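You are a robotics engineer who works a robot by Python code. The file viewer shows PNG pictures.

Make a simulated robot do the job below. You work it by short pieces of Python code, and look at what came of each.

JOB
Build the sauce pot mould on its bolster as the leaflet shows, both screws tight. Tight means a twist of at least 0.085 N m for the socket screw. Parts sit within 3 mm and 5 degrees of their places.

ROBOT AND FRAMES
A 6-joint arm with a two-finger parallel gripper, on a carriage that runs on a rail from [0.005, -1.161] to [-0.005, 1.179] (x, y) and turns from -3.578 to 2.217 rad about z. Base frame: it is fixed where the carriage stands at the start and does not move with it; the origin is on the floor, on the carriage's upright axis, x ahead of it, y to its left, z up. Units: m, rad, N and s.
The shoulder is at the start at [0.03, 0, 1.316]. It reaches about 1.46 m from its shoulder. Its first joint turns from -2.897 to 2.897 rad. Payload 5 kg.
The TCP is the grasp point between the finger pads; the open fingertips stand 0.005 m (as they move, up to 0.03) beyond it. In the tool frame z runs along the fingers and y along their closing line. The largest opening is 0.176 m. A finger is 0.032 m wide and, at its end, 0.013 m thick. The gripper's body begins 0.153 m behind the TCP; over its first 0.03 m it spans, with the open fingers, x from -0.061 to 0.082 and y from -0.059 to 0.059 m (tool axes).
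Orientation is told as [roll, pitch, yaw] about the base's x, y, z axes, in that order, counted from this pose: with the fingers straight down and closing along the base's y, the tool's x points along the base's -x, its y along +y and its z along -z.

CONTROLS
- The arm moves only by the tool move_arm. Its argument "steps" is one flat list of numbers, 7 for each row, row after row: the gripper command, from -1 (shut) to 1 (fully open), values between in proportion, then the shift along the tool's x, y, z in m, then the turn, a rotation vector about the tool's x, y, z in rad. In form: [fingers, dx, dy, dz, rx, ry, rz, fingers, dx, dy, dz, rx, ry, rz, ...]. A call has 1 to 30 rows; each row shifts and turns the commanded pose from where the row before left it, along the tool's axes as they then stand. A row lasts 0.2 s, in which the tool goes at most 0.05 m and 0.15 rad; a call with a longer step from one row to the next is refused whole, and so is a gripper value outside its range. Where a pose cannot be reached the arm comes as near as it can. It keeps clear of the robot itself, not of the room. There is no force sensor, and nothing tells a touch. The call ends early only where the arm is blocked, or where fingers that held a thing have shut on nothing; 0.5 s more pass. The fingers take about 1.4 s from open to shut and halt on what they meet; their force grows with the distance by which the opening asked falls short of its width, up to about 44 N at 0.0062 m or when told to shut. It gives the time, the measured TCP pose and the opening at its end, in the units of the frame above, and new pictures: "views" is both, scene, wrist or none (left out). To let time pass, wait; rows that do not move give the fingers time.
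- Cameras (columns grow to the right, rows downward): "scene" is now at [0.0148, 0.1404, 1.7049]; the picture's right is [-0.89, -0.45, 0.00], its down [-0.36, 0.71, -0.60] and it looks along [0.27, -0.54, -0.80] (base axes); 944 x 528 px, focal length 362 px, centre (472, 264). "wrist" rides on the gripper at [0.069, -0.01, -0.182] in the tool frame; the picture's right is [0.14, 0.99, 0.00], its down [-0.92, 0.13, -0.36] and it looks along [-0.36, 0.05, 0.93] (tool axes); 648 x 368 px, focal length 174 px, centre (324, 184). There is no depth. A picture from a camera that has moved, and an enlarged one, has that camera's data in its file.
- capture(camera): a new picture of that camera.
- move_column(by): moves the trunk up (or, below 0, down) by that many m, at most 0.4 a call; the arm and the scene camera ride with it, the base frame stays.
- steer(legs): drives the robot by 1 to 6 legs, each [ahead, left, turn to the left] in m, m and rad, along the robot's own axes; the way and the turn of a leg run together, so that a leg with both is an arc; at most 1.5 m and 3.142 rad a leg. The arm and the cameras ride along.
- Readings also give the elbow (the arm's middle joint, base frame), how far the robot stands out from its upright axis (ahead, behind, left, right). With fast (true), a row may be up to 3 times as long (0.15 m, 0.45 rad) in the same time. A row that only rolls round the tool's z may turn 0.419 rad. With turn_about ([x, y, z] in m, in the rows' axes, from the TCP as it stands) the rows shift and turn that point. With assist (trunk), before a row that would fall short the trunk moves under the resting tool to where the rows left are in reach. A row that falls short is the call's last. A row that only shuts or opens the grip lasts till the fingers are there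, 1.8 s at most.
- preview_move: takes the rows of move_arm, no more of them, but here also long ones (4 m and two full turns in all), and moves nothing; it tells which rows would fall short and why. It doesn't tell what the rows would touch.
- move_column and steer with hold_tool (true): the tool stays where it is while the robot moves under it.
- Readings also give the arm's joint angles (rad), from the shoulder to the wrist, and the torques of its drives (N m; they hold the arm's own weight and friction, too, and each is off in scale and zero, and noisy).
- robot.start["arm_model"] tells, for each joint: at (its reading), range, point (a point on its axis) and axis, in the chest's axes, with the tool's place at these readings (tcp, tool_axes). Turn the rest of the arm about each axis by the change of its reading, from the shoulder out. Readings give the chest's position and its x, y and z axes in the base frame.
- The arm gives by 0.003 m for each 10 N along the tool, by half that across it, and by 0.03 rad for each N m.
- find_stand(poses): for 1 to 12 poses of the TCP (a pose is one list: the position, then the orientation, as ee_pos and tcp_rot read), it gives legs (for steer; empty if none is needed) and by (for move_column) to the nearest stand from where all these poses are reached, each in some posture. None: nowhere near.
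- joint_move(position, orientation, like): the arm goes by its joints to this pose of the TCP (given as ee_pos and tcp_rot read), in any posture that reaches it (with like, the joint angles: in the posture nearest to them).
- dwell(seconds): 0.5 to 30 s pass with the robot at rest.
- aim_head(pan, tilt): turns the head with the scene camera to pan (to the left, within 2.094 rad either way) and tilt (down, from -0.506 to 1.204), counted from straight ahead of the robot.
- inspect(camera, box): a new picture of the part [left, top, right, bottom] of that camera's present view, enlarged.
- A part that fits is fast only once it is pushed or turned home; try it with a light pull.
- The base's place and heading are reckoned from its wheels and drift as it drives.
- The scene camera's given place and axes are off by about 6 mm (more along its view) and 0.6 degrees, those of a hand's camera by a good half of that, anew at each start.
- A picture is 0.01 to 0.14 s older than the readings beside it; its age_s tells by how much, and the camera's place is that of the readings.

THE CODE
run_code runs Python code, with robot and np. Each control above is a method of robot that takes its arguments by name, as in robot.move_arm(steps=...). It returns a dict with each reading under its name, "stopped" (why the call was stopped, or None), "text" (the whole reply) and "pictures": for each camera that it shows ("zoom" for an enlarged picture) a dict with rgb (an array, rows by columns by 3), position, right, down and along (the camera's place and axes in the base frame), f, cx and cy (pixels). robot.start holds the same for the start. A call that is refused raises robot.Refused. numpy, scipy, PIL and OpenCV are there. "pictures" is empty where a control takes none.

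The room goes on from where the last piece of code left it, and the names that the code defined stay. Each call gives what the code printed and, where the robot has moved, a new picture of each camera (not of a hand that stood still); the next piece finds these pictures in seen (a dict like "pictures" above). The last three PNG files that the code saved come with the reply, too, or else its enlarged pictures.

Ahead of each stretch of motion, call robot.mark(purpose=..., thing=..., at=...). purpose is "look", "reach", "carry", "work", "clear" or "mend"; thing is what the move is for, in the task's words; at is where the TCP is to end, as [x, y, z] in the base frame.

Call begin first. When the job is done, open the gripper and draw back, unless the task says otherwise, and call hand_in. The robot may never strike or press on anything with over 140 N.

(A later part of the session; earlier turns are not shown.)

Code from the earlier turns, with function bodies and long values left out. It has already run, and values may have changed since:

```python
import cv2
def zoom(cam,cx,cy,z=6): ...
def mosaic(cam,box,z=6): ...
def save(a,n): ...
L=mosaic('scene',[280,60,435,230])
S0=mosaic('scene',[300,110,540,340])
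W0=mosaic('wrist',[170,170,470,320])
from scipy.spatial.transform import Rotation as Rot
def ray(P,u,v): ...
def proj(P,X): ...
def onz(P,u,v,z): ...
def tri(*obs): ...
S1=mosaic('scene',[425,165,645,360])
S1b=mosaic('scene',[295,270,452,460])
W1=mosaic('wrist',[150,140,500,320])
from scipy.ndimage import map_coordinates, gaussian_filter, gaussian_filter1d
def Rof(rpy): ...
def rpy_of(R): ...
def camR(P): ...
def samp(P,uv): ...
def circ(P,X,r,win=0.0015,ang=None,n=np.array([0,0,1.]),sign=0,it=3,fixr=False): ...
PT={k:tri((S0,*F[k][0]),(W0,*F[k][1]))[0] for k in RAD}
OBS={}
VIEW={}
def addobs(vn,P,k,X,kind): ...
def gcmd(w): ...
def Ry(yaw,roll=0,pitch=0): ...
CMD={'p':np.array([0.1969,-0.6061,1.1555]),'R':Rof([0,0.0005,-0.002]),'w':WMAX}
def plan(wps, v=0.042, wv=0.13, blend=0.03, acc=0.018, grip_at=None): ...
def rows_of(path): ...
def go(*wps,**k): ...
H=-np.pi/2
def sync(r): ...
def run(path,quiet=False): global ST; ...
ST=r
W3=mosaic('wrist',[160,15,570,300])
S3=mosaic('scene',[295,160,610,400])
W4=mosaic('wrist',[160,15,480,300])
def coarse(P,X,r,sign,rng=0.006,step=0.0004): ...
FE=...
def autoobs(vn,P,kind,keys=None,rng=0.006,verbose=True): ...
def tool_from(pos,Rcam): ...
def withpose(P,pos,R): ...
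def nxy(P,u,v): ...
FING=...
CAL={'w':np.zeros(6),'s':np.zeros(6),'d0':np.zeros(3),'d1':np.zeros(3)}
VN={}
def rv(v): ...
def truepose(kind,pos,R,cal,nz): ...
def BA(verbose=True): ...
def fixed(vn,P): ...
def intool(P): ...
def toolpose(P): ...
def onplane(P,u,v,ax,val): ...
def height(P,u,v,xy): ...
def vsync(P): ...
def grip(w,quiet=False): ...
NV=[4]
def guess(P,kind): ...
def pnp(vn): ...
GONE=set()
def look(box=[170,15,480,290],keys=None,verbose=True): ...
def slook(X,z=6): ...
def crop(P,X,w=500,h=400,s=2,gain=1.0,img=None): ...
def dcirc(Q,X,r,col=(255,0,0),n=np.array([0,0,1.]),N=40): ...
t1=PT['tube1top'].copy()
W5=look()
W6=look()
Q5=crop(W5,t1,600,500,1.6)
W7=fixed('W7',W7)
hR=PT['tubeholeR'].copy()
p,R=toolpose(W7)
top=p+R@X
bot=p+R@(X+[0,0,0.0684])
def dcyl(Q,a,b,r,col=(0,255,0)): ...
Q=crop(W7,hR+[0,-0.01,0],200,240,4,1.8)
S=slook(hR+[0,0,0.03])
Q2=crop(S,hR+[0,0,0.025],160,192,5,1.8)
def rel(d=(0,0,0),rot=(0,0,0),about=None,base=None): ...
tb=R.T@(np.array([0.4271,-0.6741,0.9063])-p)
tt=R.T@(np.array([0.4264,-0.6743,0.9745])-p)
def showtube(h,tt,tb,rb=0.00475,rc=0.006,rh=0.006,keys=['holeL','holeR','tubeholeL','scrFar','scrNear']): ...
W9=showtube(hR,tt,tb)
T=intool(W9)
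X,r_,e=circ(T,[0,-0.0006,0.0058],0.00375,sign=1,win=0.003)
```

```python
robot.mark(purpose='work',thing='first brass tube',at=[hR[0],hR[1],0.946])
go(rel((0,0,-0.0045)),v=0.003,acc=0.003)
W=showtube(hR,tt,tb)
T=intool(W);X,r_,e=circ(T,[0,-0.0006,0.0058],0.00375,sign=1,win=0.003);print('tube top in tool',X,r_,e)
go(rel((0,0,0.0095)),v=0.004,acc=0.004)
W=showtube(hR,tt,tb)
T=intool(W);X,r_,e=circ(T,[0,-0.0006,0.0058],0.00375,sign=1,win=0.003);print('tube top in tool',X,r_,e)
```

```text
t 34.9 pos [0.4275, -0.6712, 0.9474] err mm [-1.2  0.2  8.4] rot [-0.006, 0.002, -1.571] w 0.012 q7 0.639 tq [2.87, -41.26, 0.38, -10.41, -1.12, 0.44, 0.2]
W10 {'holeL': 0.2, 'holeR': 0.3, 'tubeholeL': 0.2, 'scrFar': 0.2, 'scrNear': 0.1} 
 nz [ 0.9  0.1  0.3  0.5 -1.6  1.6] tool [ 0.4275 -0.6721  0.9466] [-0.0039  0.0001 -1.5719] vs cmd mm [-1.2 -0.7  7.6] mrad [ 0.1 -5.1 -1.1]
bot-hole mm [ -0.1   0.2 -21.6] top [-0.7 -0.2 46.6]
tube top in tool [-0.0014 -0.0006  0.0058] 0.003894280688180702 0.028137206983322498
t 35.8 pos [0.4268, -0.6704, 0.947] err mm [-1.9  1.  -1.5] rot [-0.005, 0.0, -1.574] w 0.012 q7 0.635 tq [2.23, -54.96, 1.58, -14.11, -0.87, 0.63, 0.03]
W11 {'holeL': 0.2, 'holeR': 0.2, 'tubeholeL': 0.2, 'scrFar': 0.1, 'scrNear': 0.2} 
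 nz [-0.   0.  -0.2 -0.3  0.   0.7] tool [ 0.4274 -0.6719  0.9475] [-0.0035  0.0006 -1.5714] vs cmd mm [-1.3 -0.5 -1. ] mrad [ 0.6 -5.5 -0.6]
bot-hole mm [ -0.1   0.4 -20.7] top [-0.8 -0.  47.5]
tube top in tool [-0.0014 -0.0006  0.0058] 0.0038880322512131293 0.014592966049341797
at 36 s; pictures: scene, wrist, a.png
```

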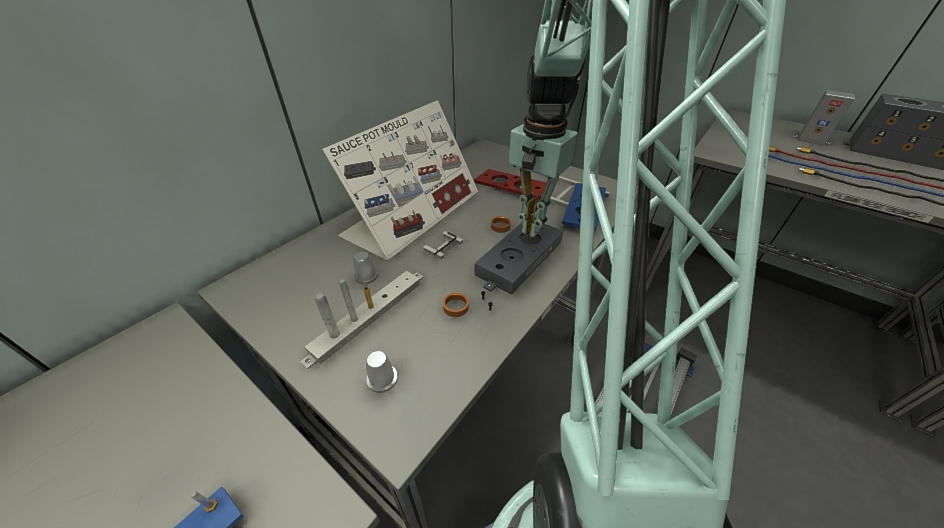

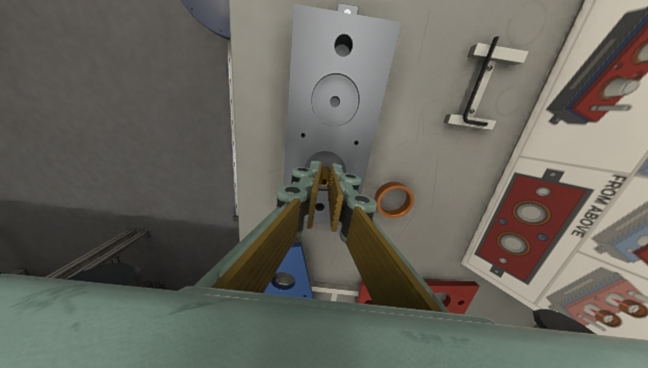

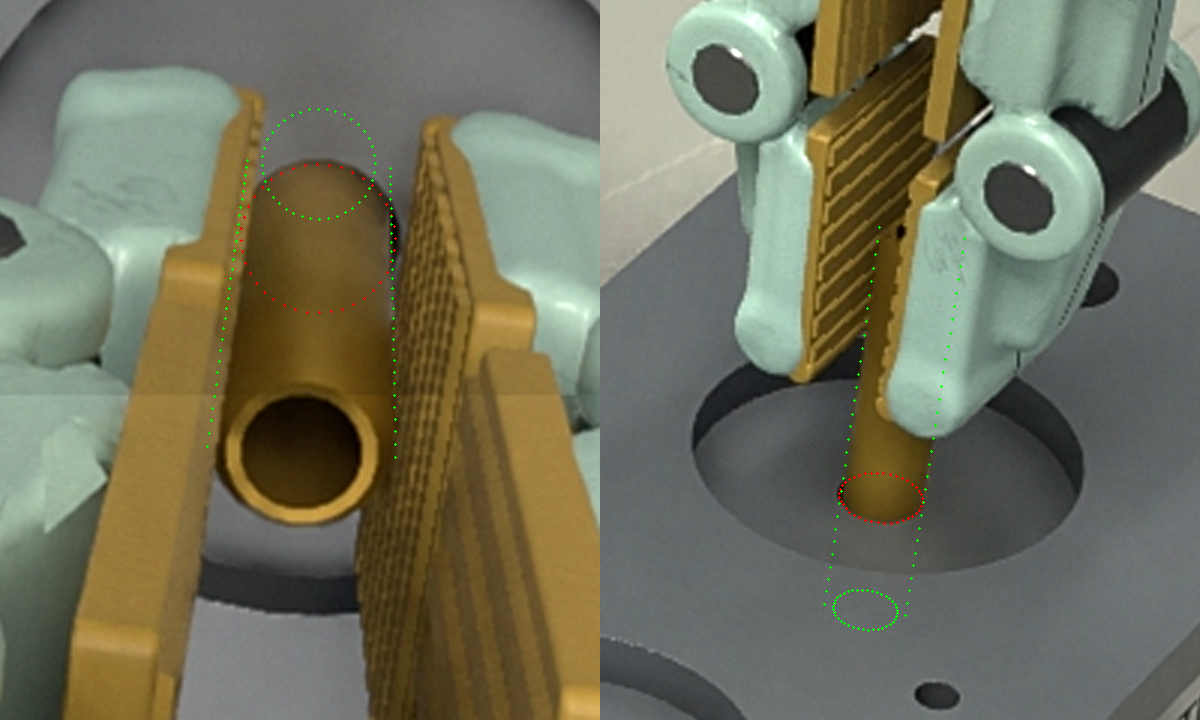

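```python
go(rel((0.0005,0,-0.0035)),v=0.004,acc=0.006,)
robot.mark(purpose='clear',thing='first brass tube',at=[hR[0],hR[1],0.995])
grip(0.03,quiet=True)
t2=PT['tube2top'].copy();c=CMD['p'].copy()
robot.mark(purpose='reach',thing='second brass tube',at=[t2[0],t2[1],0.945])
go(([c[0],c[1],1.005],None,0.034),([t2[0],t2[1],1.005],Ry(H),None),([t2[0],t2[1],0.945],None,0.028))
W=look(keys=['rh1','rh2','tube2top','thintop','thicktop','core1top','core2top'])
p,R=toolpose(W);print('tube in tool',R.T@(t2-p))
Q=crop(W,t2,500,400,1.5);dcirc(Q,t2,0.00375);save(Q['rgb'],'a.png')
```

```text
t 36.3 pos [0.4266, -0.671, 0.9471] err mm [-2.6  0.4  2.1] rot [-0.008, 0.002, -1.574] w 0.012 q7 0.637 tq [2.02, -49.35, 0.12, -12.84, -0.97, 0.34, 0.12]
t 40.8 pos [0.5837, -0.2658, 0.9446] err mm [-2.4  1.7 -0.4] rot [-0.003, 0.002, -1.571] w 0.0293 q7 1.318 tq [-0.88, -43.7, 0.88, -12.65, 0.05, 0.04, 0.4]
W12 {'rh1': 0.3, 'rh2': 0.1, 'tube2top': 0.1, 'thintop': 0.3, 'thicktop': 0.2, 'core1top': 0.3, 'core2top': 0.1} 
 nz [ 0.1 -0.1 -0.2  1.5  0.1  0.3] tool [ 0.5853 -0.2666  0.9435] [-0.0035  0.0025 -1.5705] vs cmd mm [-0.8  0.9 -1.5] mrad [2.5 3.5 0.3]
tube in tool [-0.0009  0.0008  0.0034]
at 41 s; pictures: scene, wrist, a.png
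```

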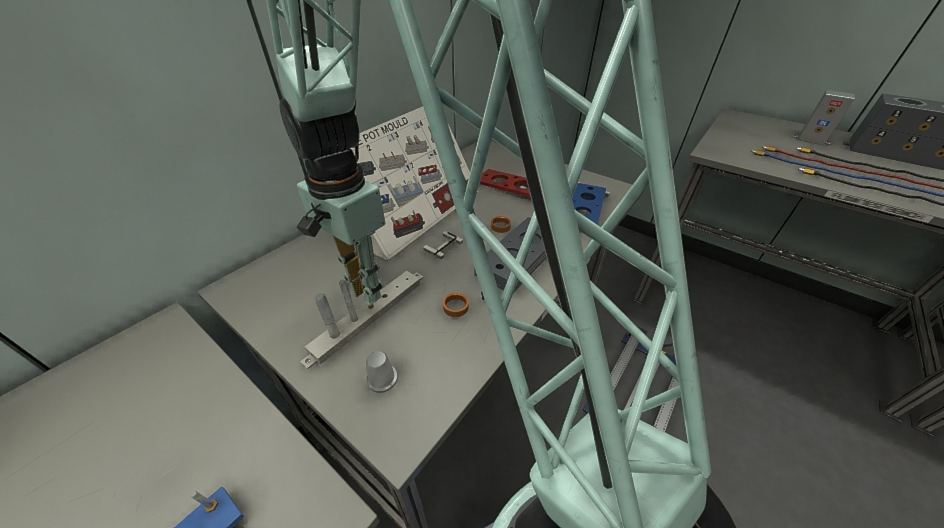

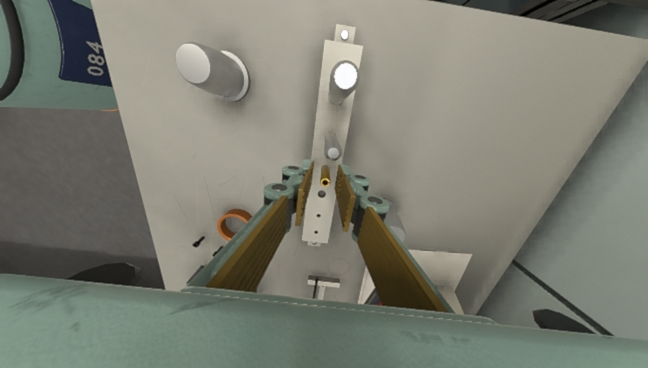

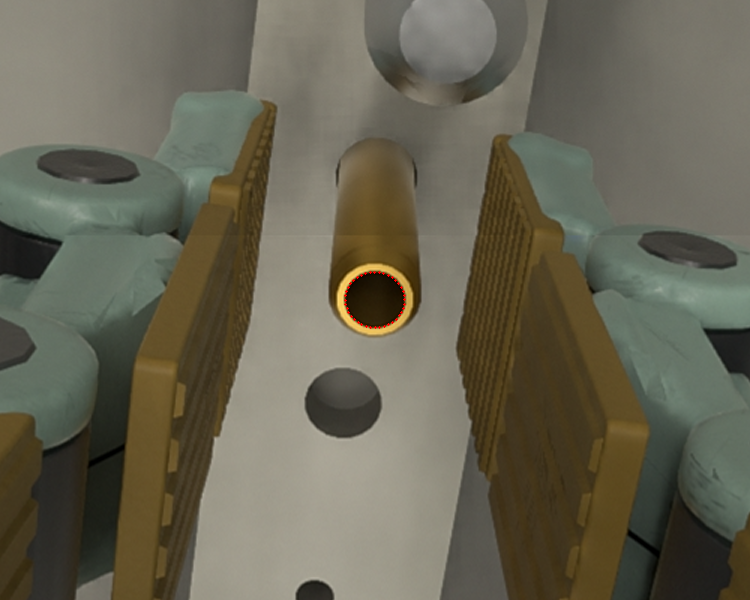

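```python
tg=rel((0.0010,0,0))
run([(tg[0],tg[1],0.02),(tg[0],tg[1],0.0)])
GONE.add('tube2top')
W=look(keys=['rh1','rh2','thintop','thicktop','core1top','core2top'])
p,R=toolpose(W);X,r_,e=circ(W,t2,0.00375,sign=1,win=0.002);print('moved',X-t2,r_,e)
tt=R.T@(X-p);tb=R.T@(t2+[0,0,-0.068]-0.1*(X-t2)-p);print(tt,tb)
hL=PT['tubeholeL'].copy();c=CMD['p'].copy()
robot.mark(purpose='carry',thing='second brass tube',at=[hL[0],hL[1],0.945])
end=hL-Ry(H)@tb+[0.0008,0.0012,0.004]
go(([c[0],c[1],1.005],None,None),([end[0],end[1],1.005],None,None),(end,None,None))
W=showtube(hL,tt,tb,keys=['holeL','holeR','scrFar','scrNear'])
T=intool(W);X,r_,e=circ(T,tt,0.00375,sign=1,win=0.003);print('tube top in tool',X,r_,e)
```

```text
t 41.6 pos [0.5841, -0.266, 0.9444] err mm [-3.   1.5 -0.6] rot [-0.003, 0.003, -1.571] w 0.0118 q7 1.316 tq [-1.51, -45.08, 0.78, -13.52, 0.09, 0.13, 0.28]
W13 {'rh1': 0.2, 'rh2': 0.2, 'thintop': 0.5, 'thicktop': 0.4, 'core1top': 0.2, 'core2top': 0.3} 
 nz [-0.9 -0.3  0.8  0.7 -1.6  0.5] tool [ 0.5852 -0.2671  0.9444] [-0.0005  0.0022 -1.5703] vs cmd mm [-1.9  0.4 -0.6] mrad [2.2 0.5 0.4]
moved [-0.0016 -0.0001  0.    ] 0.0038021560429866525 0.025542408588253268
[-0.0005 -0.0007  0.0043] [-0.0005  0.001   0.0723]
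t 44.7 pos [0.425, -0.5853, 0.9733] err mm [-1.9 -2.5  1. ] rot [-0.003, 0.002, -1.571] w 0.0118 q7 0.71 tq [-0.76, -47.97, 0.19, -13.34, -0.08, -0.08, 0.12]
W14 {'holeL': 0.1} 
 nz [-0.7  0.2 -0.   0.3  1.3 -0. ] tool [ 0.4244 -0.5851  0.9741] [-0.0021  0.0021 -1.5698] vs cmd mm [-2.5 -2.3  1.8] mrad [2.1 2.1 1. ]
bot-hole mm [-1.8 -1.   5.8] top [-3.4 -1.1 73.8]
tube top in tool [-0.0005 -0.0007  0.0043] 0.003826383495711765 0.01940780899586108
at 45 s; pictures: scene, wrist, a.png
```

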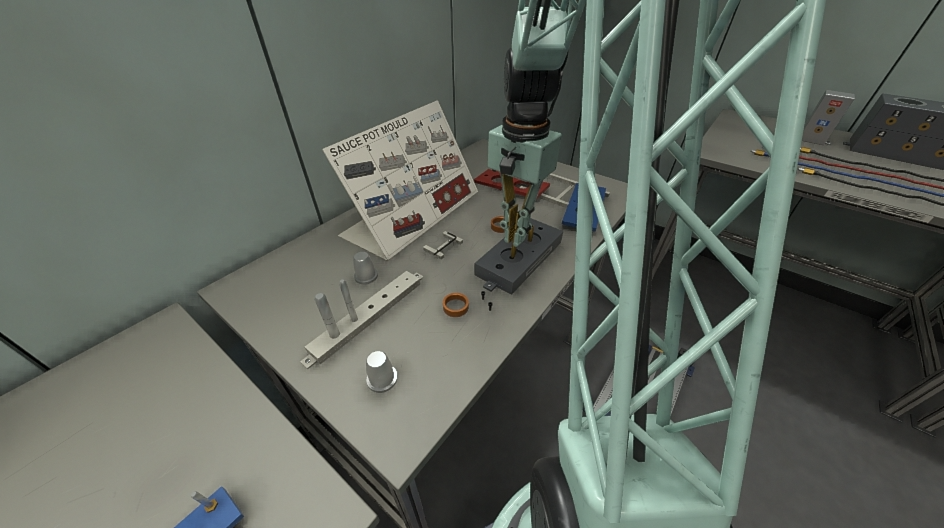

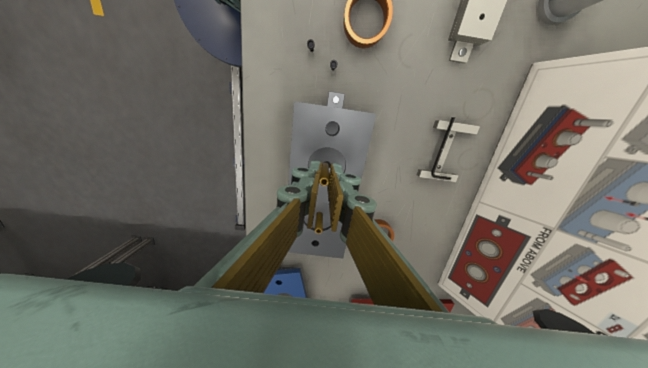

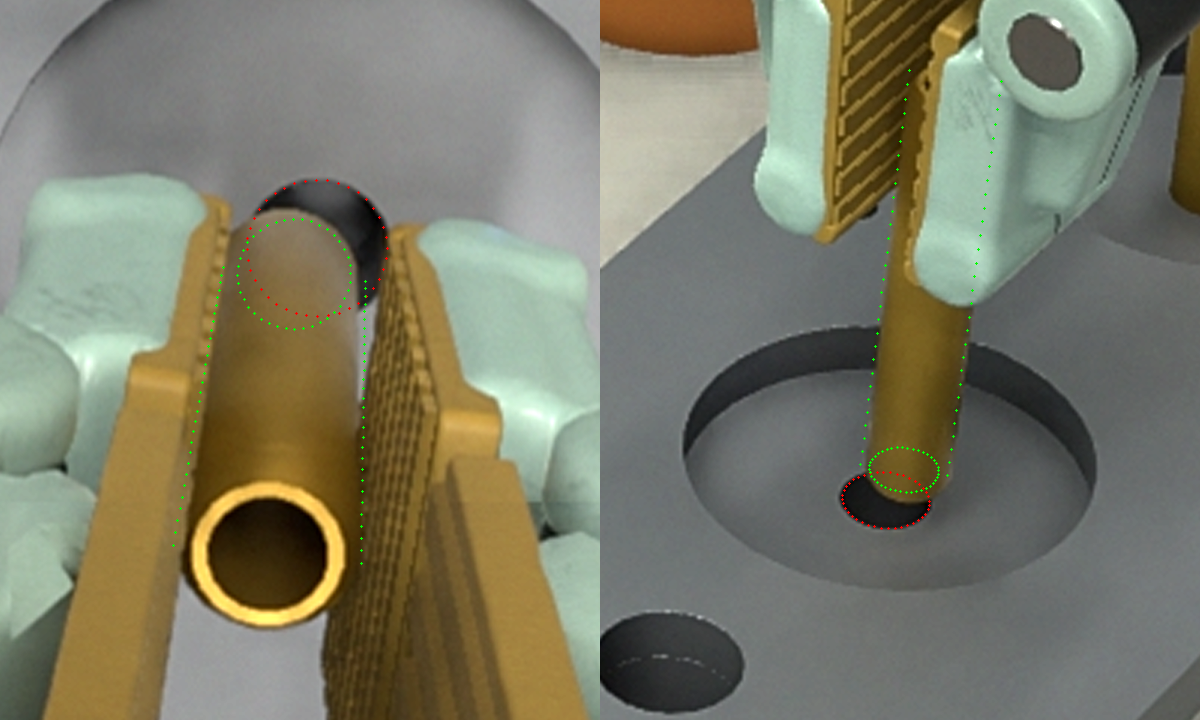

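```python
CORN={'cLF':('cLN','cRF'),'cLN':('cLF','cRN'),'cRN':('cRF','cLN'),'cRF':('cRN','cLF')}
def edgeoff(P,a,d,L0=0.002,L1=0.022,win=0.002,nz=np.array([0,0,1.])):
    n=np.cross(nz,d);t=np.linspace(L0,L1,25);s=np.linspace(-win,win,81)
    I=samp(P,proj(P,a+t[:,None,None]*d+s[None,:,None]*n));g=np.linalg.norm(gaussian_filter1d(I,1.5,axis=1,order=1),axis=-1)
    j=g[:,2:-2].argmax(1)+2;o=s[j];m=np.median(o)
    return n,m,np.median(np.abs(o-m)),np.median(g.max(1))
def corner(P,k,win=0.003):
    X=PT[k].copy()
    for w in (win,0.001):
        r_=[edgeoff(P,X,(PT[o]-PT[k])/np.linalg.norm(PT[o]-PT[k]),win=w) for o in CORN[k]]
        X=X+sum(n*m for n,m,_,_ in r_)
    return X,max(a[2] for a in r_),min(a[3] for a in r_)
def hidden(P,X):
    # behind the fingers or the gripper's body?
    p,R=toolpose(P);o=R.T@(P['position']-p);x=R.T@(np.array(X)-p);w=P['st']['width']/2
    for z in np.linspace(-0.15,min(0.03,x[2]),50):
        q=o+(x-o)*(z-o[2])/(x[2]-o[2]);yi=w if z>-0.07 else w+(0.022-w)*(-0.07-z)/0.09
        if abs(q[0])<0.019 and yi-0.0005<abs(q[1])<yi+(0.014 if z>0 else 0.032): return True
    q=o+(x-o)*(-0.153-o[2])/(x[2]-o[2]);return q[0]<0.036
def look(box=[170,15,480,290],keys=None,verbose=True,corners=True):
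    NV[0]+=1;vn='W%d'%NV[0]
    P=guess(mosaic('wrist',box),'w2');P['st']=ST
    autoobs(vn,P,'w2',keys=[k for k in (keys or FE) if k not in GONE and not hidden(P,PT[k])] or ['rh1'],rng=0.004,verbose=False)
    e=None
    if vn in VIEW: e=pnp(vn);P=fixed(vn,P)
    h,w=P['rgb'].shape[:2]
    for k in (CORN if corners else []):
        uv=proj(P,PT[k])
        if k not in GONE and 10<uv[0]<w-10 and 10<uv[1]<h-10 and not hidden(P,PT[k]):
            X,sp,g=corner(P,k,0.002 if e else 0.003)
            if sp<0.00011 and g>0.15: addobs(vn,P,k,X,'w2')
    if vn in VIEW and OBS[vn]: e=pnp(vn);P=fixed(vn,P)
    P['vn']=vn
    p,R=toolpose(P)
    if verbose: print(vn,e,'\n nz',(VN.get(vn,np.zeros(6))*1000).round(1),'tool',p,rpy_of(R),'vs cmd mm',((p-CMD['p'])*1000).round(1),'mrad',(Rot.from_matrix(R@CMD['R'].T).as_rotvec()*1000).round(1))
    return P
go(rel((0.0019,0.0004,-0.0035),(0,0.012,0),about=CMD['p']+[0,0,-0.072]))
tb=tb+[0,-0.0005,0]
W=showtube(hL,tt,tb,keys=['holeL','holeR','scrFar','scrNear'])
```

```text
t 45.3 pos [0.4284, -0.5841, 0.969] err mm [-1.2 -1.7  0.2] rot [-0.014, 0.003, -1.573] w 0.0118 q7 0.733 tq [-0.52, -46.69, 1.93, -15.12, -0.32, 0.16, 0.43]
W15 {'holeL': 0.4, 'cLF': 3.2, 'cLN': 0.3} 
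 nz [-0.4  0.  -1.1 -0.   0.9  0.6] tool [ 0.4274 -0.5839  0.9677] [-0.0157  0.0048 -1.5715] vs cmd mm [-2.2 -1.5 -1. ] mrad [ 4.8  3.7 -0.6]
bot-hole mm [-0.3  0.5 -0.5] top [-0.4  0.1 67.5]
at 45 s; pictures: scene, wrist, a.png
```

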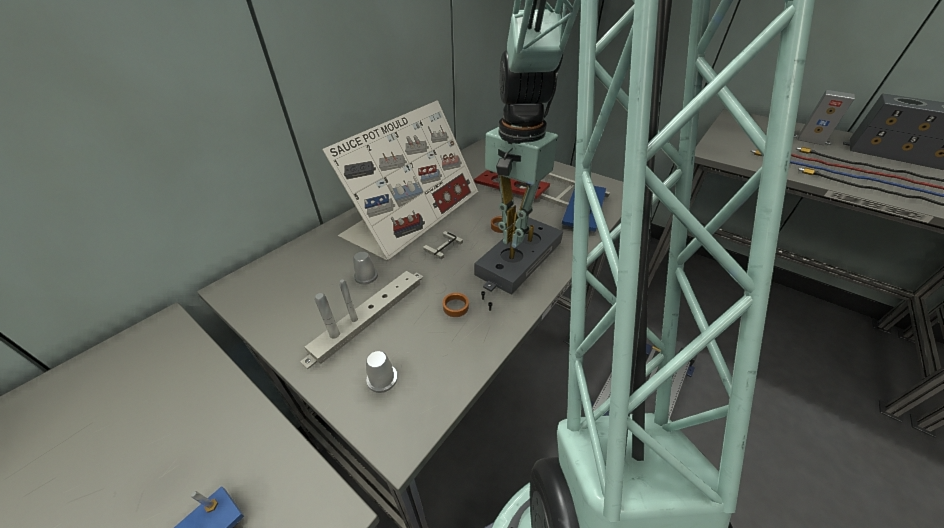

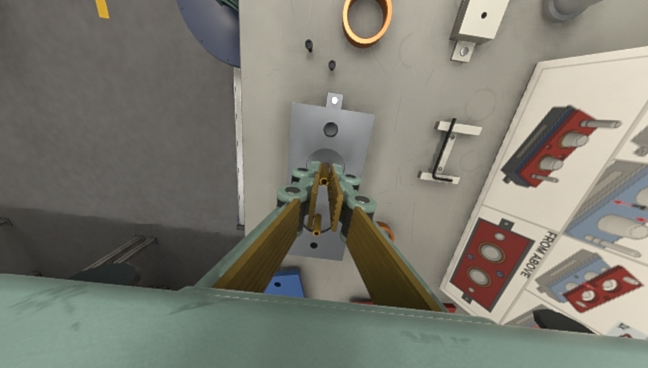

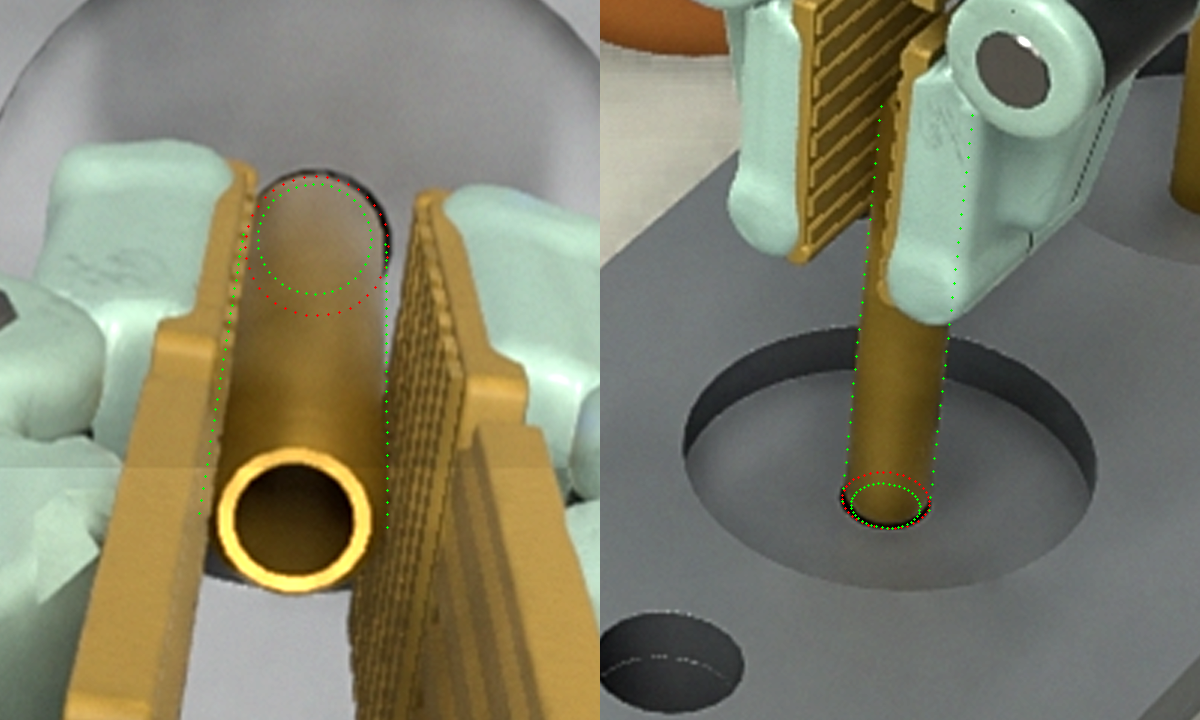

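```python
OBS['W15'].pop('cLF',None)
go(rel((0,-0.0005,-0.003)),rel((0,-0.0005,-0.027)),v=0.007,acc=0.004)
def showtube(h,tt,tb,rb=0.00475,rc=0.006,rh=0.006,keys=['holeL','holeR','tubeholeL','scrFar','scrNear'],box=[220,15,430,270],w=200):
    W=look(box=box,keys=keys);p,R=toolpose(W);top=p+R@tt;bot=p+R@tb;print('bot-hole mm',((bot-h)*1000).round(1),'top',((top-h)*1000).round(1))
    Q=crop(W,h+[0,-0.01,0],w,w*1.2,600/w,1.6);dcirc(Q,h,rh);dcirc(Q,bot,rb,(0,255,0));dcyl(Q,top,bot,rc)
    S=slook(h+[0,0,0.03]);Q2=crop(S,h+[0,0,0.025],w,w*1.2,600/w,1.6);dcirc(Q2,h,rh);dcirc(Q2,bot,rb,(0,255,0));dcyl(Q2,top,bot,rc)
    save(np.hstack([Q['rgb'],Q2['rgb']]),'a.png');W['Q']=Q;W['Q2']=Q2;W['S']=S;return W
W=showtube(hL,tt,tb,keys=['holeL','holeR','scrFar','scrNear'])
# core profile from the earlier scene picture
B=fixed('S1',S1b);c2=PT['core2top'];c1=PT['core1top'];print(c1,c2)
ZT=PT['holeL'][2]-0.038;print('table',ZT)
for c in (c1,c2):
    for z in (0.005,0.006,0.007,0.008): print(z,circ(B,[c[0],c[1],ZT+z],0.028,ang=(70,230),win=0.002))
```

```text
t 46.6 pos [0.4272, -0.5818, 0.9461] err mm [-2.4  1.1  4.3] rot [-0.013, 0.001, -1.572] w 0.0118 q7 0.735 tq [-0.51, -40.48, 0.98, -10.42, -0.06, 0.68, 0.08]
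W16 {'holeL': 0.5, 'holeR': 0.3, 'cLF': 4.7, 'cLN': 0.5} 
 nz [-0.7 -0.5 -0.4 -1.8  1.1  1.5] tool [ 0.4279 -0.5835  0.9461] [-0.0131  0.0005 -1.5702] vs cmd mm [-1.7 -0.7  4.4] mrad [0.5 1.1 0.6]
bot-hole mm [  0.4   0.5 -22.1] top [ 0.1  0.5 45.9]
[ 0.6883 -0.3354  0.9309] [ 0.4435 -0.1693  0.9309]
table 0.8659488216413974
0.005 (array([ 0.6891, -0.3359,  0.8709]), np.float64(0.02808781039618188), 0.04218416987680508)
0.006 (array([ 0.6883, -0.3354,  0.8719]), np.float64(0.028043392135560202), 0.037033978371552874)
0.007 (array([ 0.6875, -0.3349,  0.8729]), np.float64(0.028002791143080897), 0.046558481911192585)
0.008 (array([ 0.6867, -0.3345,  0.8739]), np.float64(0.027973256032846623), 0.045008047663167794)
0.005 (array([ 0.4439, -0.1695,  0.8709]), np.float64(0.028110032259172385), 0.02803821414552677)
0.006 (array([ 0.4435, -0.1692,  0.8719]), np.float64(0.02806412142795178), 0.027812159520550488)
0.007 (array([ 0.4431, -0.169 ,  0.8729]), np.float64(0.028008432960318495), 0.02702721456188375)
0.008 (array([ 0.4427, -0.1688,  0.8739]), np.float64(0.02796734629078408), 0.02618780687351149)
at 47 s; pictures: scene, wrist, a.png
```

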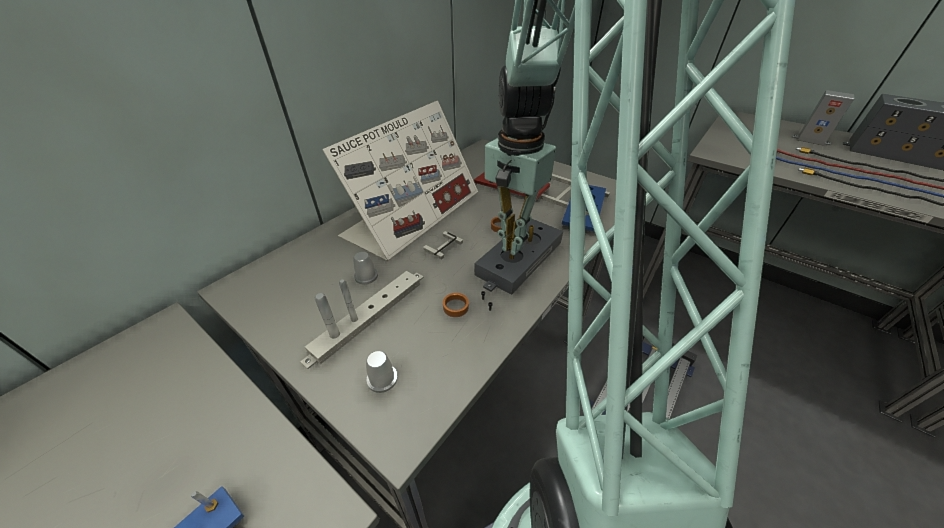

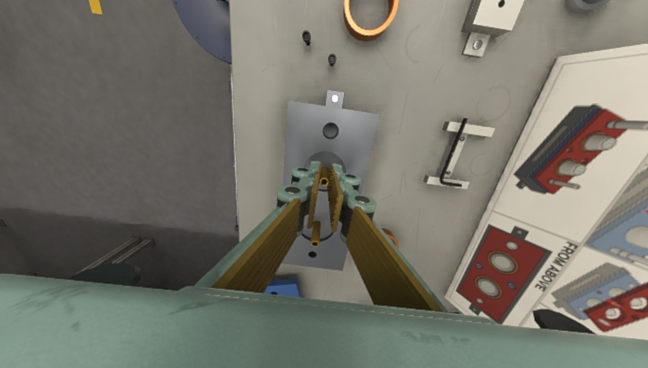

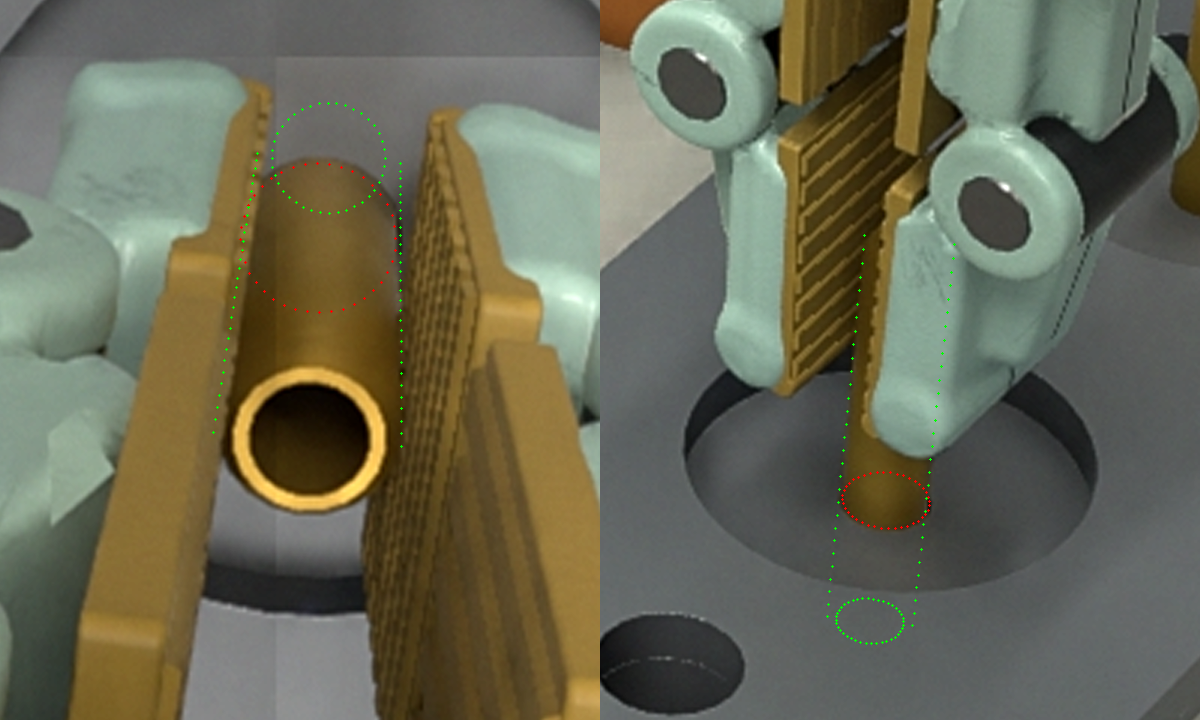

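```python
Q=crop(B,c2+[0,0,-0.035],320,360,2.5,1.2)
for z,r_ in [(0.006,0.028),(0.0,0.028),(0.006,0.023),(0.02,0.023),(0.03,0.023),(0.062,0.018)]: dcirc(Q,[c2[0],c2[1],ZT+z],r_,N=60)
Q1=crop(B,c1+[0,0,-0.035],256,288,3.125,1.5)
for z,r_ in [(0.006,0.028),(0.0,0.028),(0.006,0.023),(0.02,0.023),(0.03,0.023),(0.062,0.018)]: dcirc(Q1,[c1[0],c1[1],ZT+z],r_,N=60)
save(np.hstack([Q['rgb'],Q1['rgb']]),'a.png')
A=fixed('S1',S1)
for h in (hL,hR): print(circ(A,[h[0],h[1],PT['holeL'][2]],0.029,win=0.002), circ(W7,[h[0],h[1],PT['holeL'][2]],0.029,win=0.002,ang=(0,180),sign=1))
Q=crop(W,PT['holeL'],700,450,2,1.4)
for k in ['cLF','cLN']: dcirc(Q,PT[k],0.0005); print(corner(W,k),PT[k]); print(corner(A,k),corner(W7,k))
save(Q['rgb'],'b.png')
```

```text
(array([ 0.4271, -0.5845,  0.9039]), np.float64(0.028361549317328864), 0.02622870093937392) (array([ 0.4271, -0.5845,  0.9039]), np.float64(0.02834318227992425), 0.02396100777758406)
(array([ 0.4275, -0.6726,  0.9039]), np.float64(0.028353463774134755), 0.04133988331612559) (array([ 0.4275, -0.6726,  0.9039]), np.float64(0.028435121083898573), 0.028354248603217613)
(array([ 0.4818, -0.5031,  0.9039]), np.float64(5.000000000000002e-05), np.float32(1.3593267)) [ 0.481  -0.5026  0.9039]
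(array([ 0.4819, -0.5031,  0.9039]), np.float64(4.9999999999999914e-05), np.float32(0.92045116)) (array([ 0.4817, -0.5031,  0.9039]), np.float64(4.9999999999999914e-05), np.float32(1.809486))
(array([ 0.3719, -0.5036,  0.9039]), np.float64(5.000000000000002e-05), np.float32(1.2459713)) [ 0.372  -0.5036  0.9039]
(array([ 0.3718, -0.5036,  0.9039]), np.float64(5.000000000000002e-05), np.float32(2.0884242)) (array([ 0.3719, -0.5037,  0.9039]), np.float64(5.000000000000002e-05), np.float32(2.0395617))
at 47 s; pictures: a.png, b.png
```

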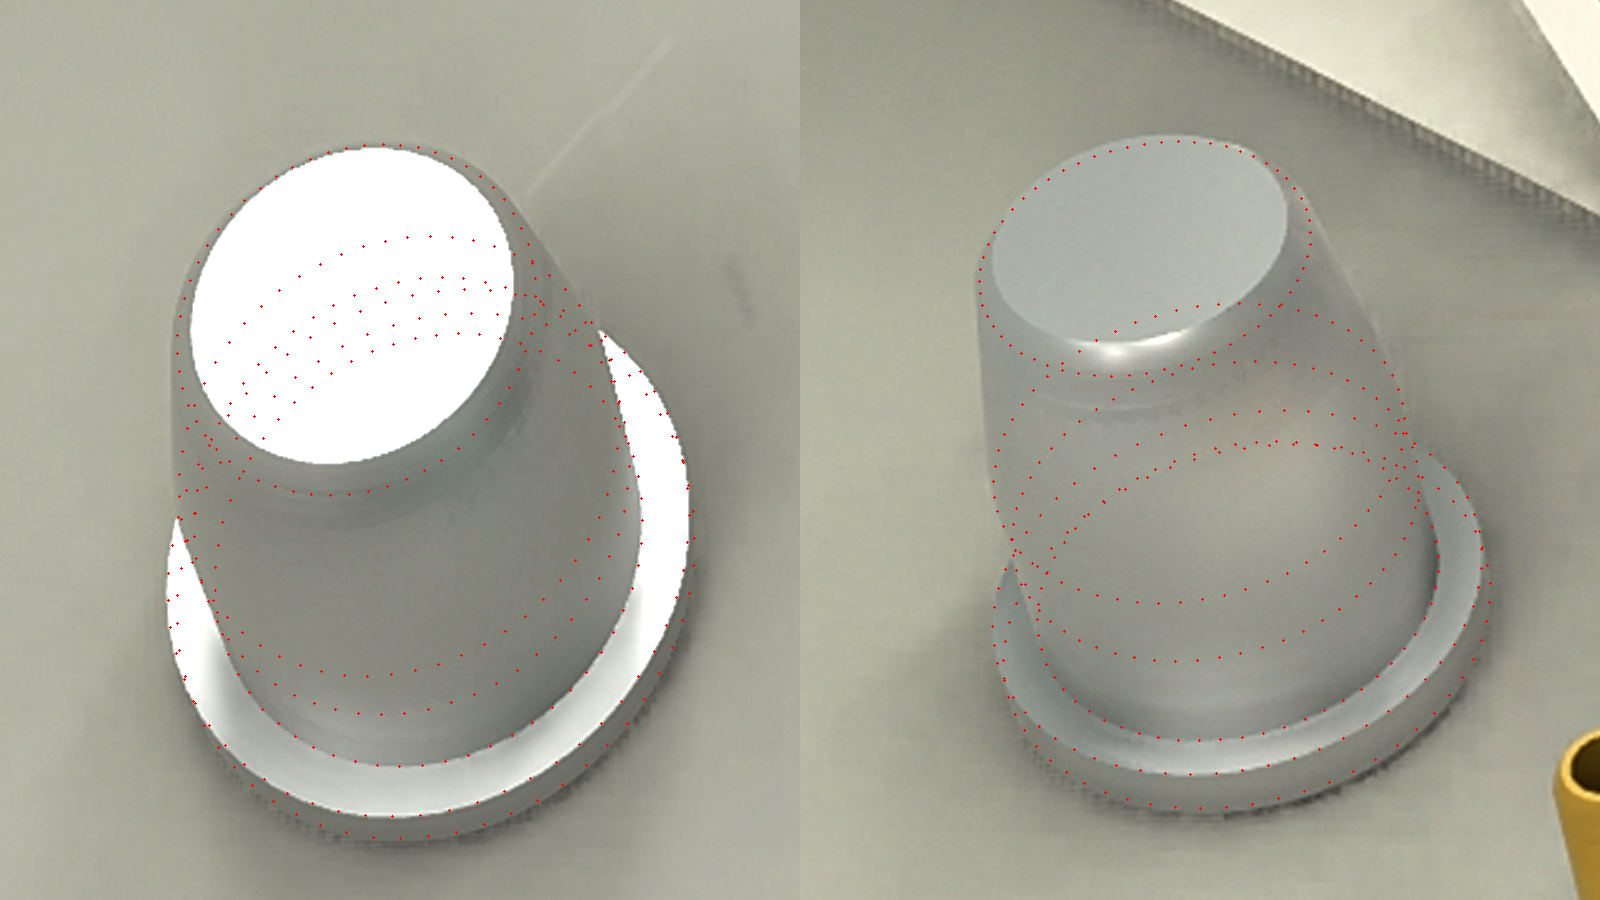

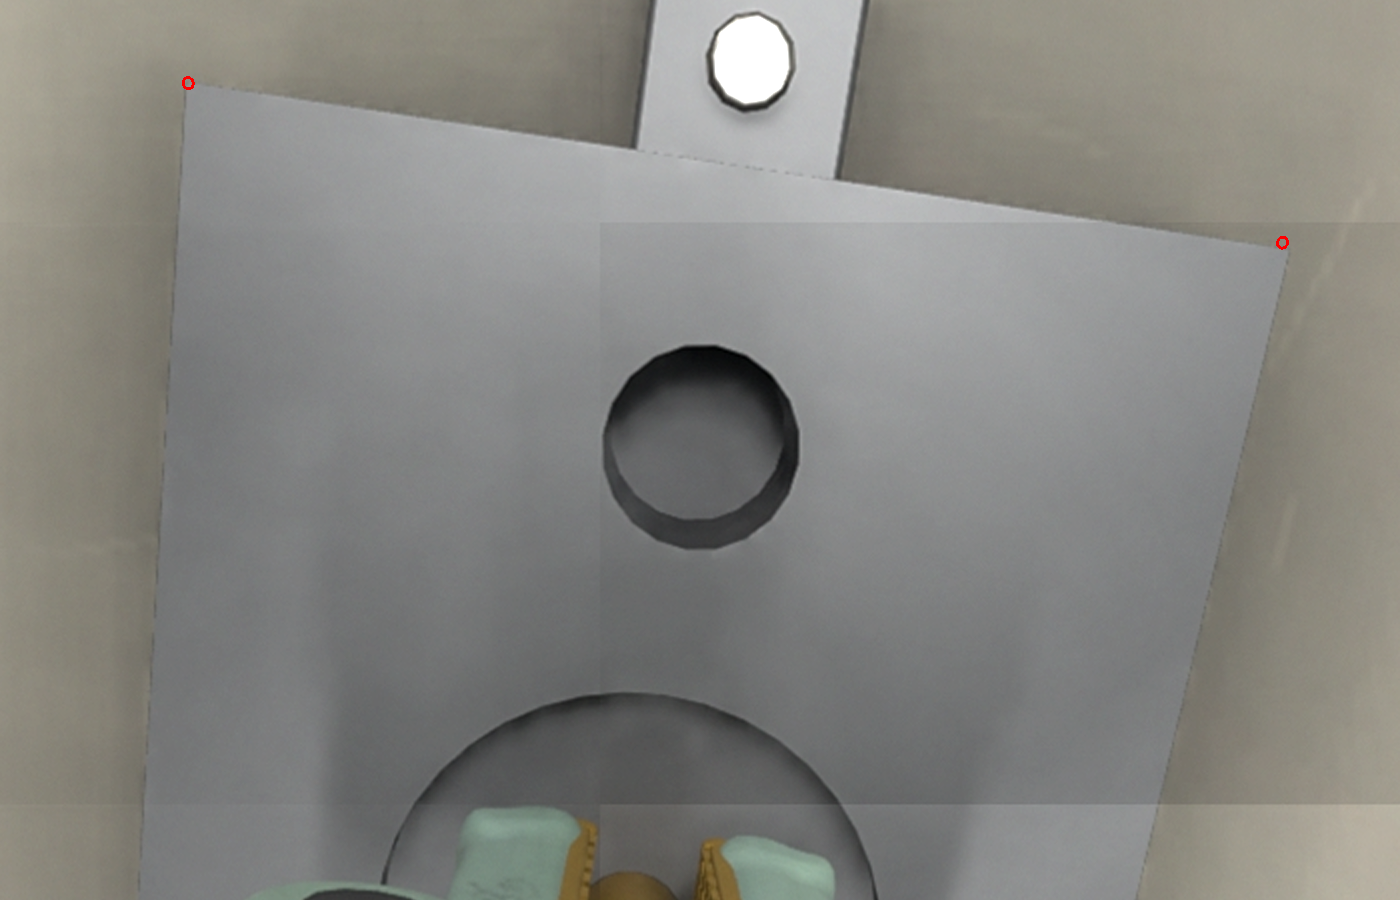

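```python
W16=W
for vn,P in [('S0',S0),('W0',W0),('W1',W1),('S1',S1),('W3',W3),('W4',W4),('S3',S3),('W7',W7),('W16',W16)]:
    Pf=fixed(vn,P);h,w=P['rgb'].shape[:2]
    for k in CORN:
        had=OBS[vn].pop(k,None) is not None
        if had or vn in('W1','S3') or (vn in('W7','W16') and k[1]=='L'):
            X,sp,g=corner(Pf,k,0.0015)
            if sp<0.00011 and g>0.15: addobs(vn,Pf,k,X,None)
BA(verbose=False);print({k:(v*1000).round(1) for k,v in CAL.items()});S3f=fixed('S3',S3)
for k in PT: print(k,PT[k])
print('leaflet top left',tri((L,52,482),(fixed('S3',S3),(323-295)*6,(148-160)*6)))
ZT=PT['holeL'][2]-0.038;c1=PT['core1top'].copy();c2=PT['core2top'].copy();hL=PT['tubeholeL'].copy();hR=PT['tubeholeR'].copy()
OFF=np.array([0.0013,0.0003,0])
robot.mark(purpose='clear',thing='second brass tube',at=[hL[0],hL[1],1.0])
tg=rel((0,0,0.003));run([(tg[0],tg[1],0.0),(tg[0],tg[1],0.035)],quiet=True)
c=CMD['p'].copy()
robot.mark(purpose='reach',thing='first core',at=[c1[0],c1[1],ZT+0.042])
go(([c[0],c[1],1.005],None,0.05),(OFF+[c1[0],c1[1],1.0],Ry(H),0.07),(OFF+[c1[0],c1[1],ZT+0.042],None,0.064))
W=look(box=[120,15,430,270],keys=['rh1','rh2','thintop','thicktop','core1top','core2top'])
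p,R=toolpose(W);print('core in tool',R.T@(c1-p))
```

```text
{'w': array([ 0.7,  1.1, -0.7,  2.6, -5.2, -5.3]), 's': array([-7.6, -2.9,  9.3, -0.6,  2.4, -2. ]), 'd0': array([ 0.9,  1.2, -0.3]), 'd1': array([ 1.2,  1.1, -0.3])}
holeL [ 0.4269 -0.5304  0.9036]
holeR [ 0.4276 -0.7268  0.9036]
tubeholeL [ 0.4271 -0.5846  0.8955]
tubeholeR [ 0.4274 -0.6727  0.8955]
scrFar [ 0.4613 -0.6285  0.9036]
scrNear [ 0.3932 -0.6287  0.9036]
rh1 [ 0.5867 -0.3777  0.8837]
rh2 [ 0.5866 -0.3457  0.8837]
tube1top [ 0.5864 -0.3076  0.9397]
tube2top [ 0.5863 -0.2675  0.9397]
thintop [ 0.5861 -0.2224  0.9967]
thicktop [ 0.5859 -0.1723  0.9969]
core1top [ 0.6884 -0.3356  0.9306]
core2top [ 0.4438 -0.1693  0.9306]
cLF [ 0.4818 -0.5031  0.9036]
cLN [ 0.3718 -0.5036  0.9036]
cRN [ 0.3725 -0.7538  0.9036]
cRF [ 0.4828 -0.7538  0.9036]
leaflet top left (array([ 0.8282, -0.3947,  1.1365]), [0.7, 0.7])
t 51.0 pos [0.6869, -0.335, 0.9069] err mm [-2.8  0.3 -0.7] rot [-0.004, 0.002, -1.572] w 0.0639 q7 1.258 tq [-0.59, -57.71, 1.03, -13.77, 0.11, 0.13, 0.25]
W17 {'rh2': 0.1, 'core1top': 0.1} 
 nz [ 0.5  0.1  0.3 -0.1 -0.3  0.5] tool [ 0.6879 -0.336   0.9064] [-0.0026  0.0021 -1.5725] vs cmd mm [-1.8 -0.7 -1.2] mrad [ 2.1  2.6 -1.7]
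core in tool [ 0.0004  0.0005 -0.0242]
at 51 s; pictures: scene, wrist, 355_zoom.png, 356_zoom.png, 357_zoom.png
```

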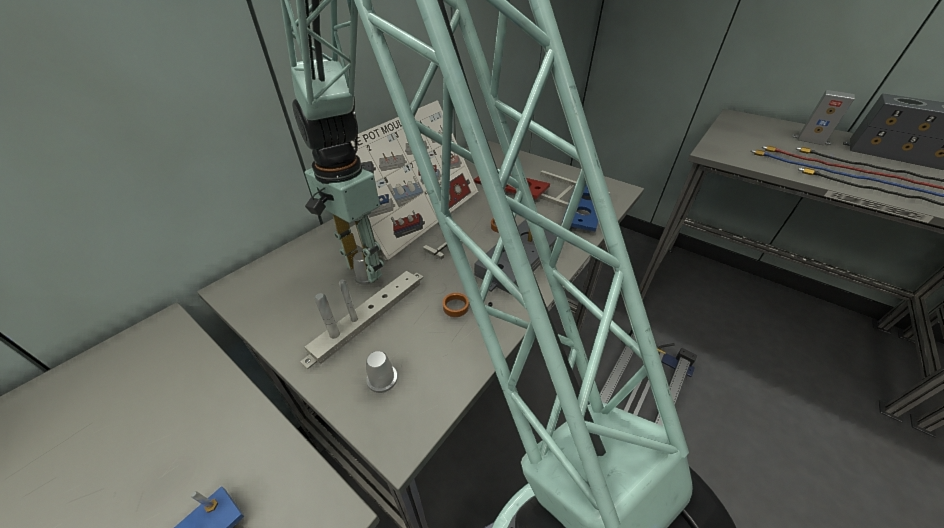

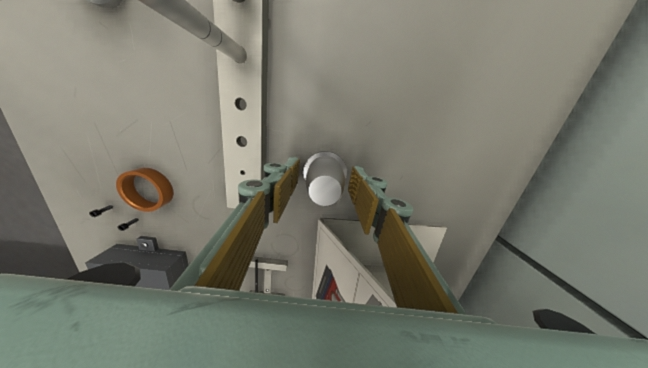

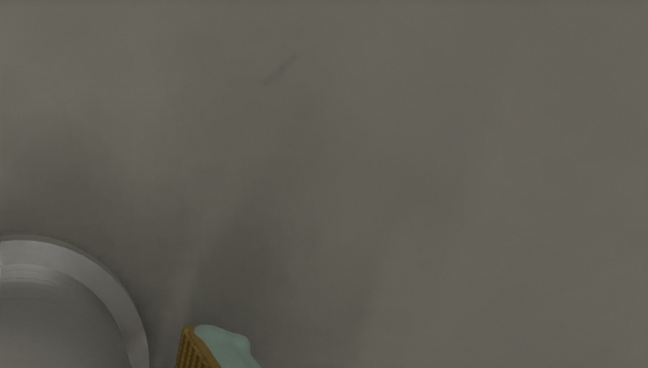

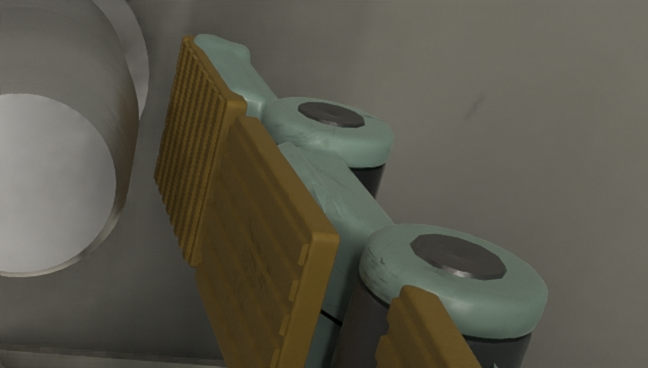

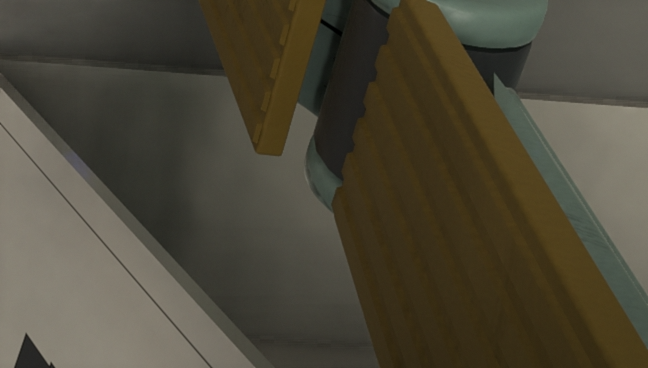

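```python
def holdcore(c):
    grip(0.0)
    W=look(box=[200,60,430,230],keys=['rh1','rh2','thintop','thicktop'],corners=False)
    p,R=toolpose(W);X,r_,e=circ(W,c,0.016,win=0.002);print('moved',X-c,r_,e)
    X2,r2,e2=circ(W,[X[0],X[1],ZT+0.006],0.028,win=0.0015,ang=(20,160),fixr=True);print('flange',X2-c,e2)
    return R.T@(X-p),R.T@(X2+[0,0,-0.006]-p)
GONE.add('core1top')
ct,cb=holdcore(c1);print(ct,cb)
c=CMD['p'].copy()
robot.mark(purpose='carry',thing='first core',at=[hR[0],hR[1],0.937])
end=hR-Ry(H)@cb+[0.0015,0.0012,0.046+0.004]
go(([c[0],c[1],1.02],None,None),([end[0],end[1],1.02],None,None),(end,None,None))
W=showtube(hR+[0,0,0.008],ct,cb,rb=0.028,rc=0.023,rh=0.02835,w=400,keys=['holeL','holeR','scrFar','scrNear'])
T=intool(W);print('top in tool',circ(T,ct,0.016,win=0.002),circ(T,cb-[0,0,0.006],0.028,win=0.0015,ang=(-70,70),fixr=True))
```

```text
t 52.0 pos [0.687, -0.3348, 0.9065] err mm [-2.7  0.5 -1.1] rot [0.0, 0.002, -1.572] w 0.0457 q7 1.258 tq [-0.48, -56.63, 1.3, -13.96, -0.31, -0.18, 0.25]
W18 {'rh2': 0.0} 
 nz [-0.1 -0.3  0.2 -0.6  0.3  0.1] tool [ 0.6883 -0.3356  0.9067] [ 0.0008  0.0035 -1.5733] vs cmd mm [-1.5 -0.3 -0.9] mrad [ 3.5 -0.8 -2.5]
moved [-0.0004 -0.0001  0.    ] 0.016114499426252656 0.024274800172214422
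flange [-0.0004  0.0002 -0.059 ] 0.0519881697657867
[ 0.     -0.0003 -0.024 ] [ 0.0001 -0.0003  0.0411]
t 55.7 pos [0.4278, -0.673, 0.9853] err mm [-1.4 -1.4 -1.3] rot [0.0, 0.002, -1.572] w 0.0457 q7 0.627 tq [-1.39, -59.09, 1.72, -18.61, -0.02, 0.13, 0.17]
W19 {'holeL': 0.2, 'scrFar': 0.1, 'scrNear': 0.2, 'cLF': 0.3, 'cLN': 0.3} 
 nz [-0.4 -0.5  0.6 -0.7  0.4  0.4] tool [ 0.4268 -0.6739  0.9866] [ 0.0011  0.0021 -1.5722] vs cmd mm [-2.4 -2.3  0.1] mrad [ 2.1 -1.1 -1.4]
bot-hole mm [-0.9 -1.  42.1] top [ -0.9  -1.2 107.1]
top in tool (array([-0.    , -0.0002, -0.024 ]), np.float64(0.016084166777470422), 0.018240558594429912) (array([ 0.0001, -0.0003,  0.0351]), 0.028, 0.041428261049004905)
at 56 s; pictures: scene, wrist, a.png
```

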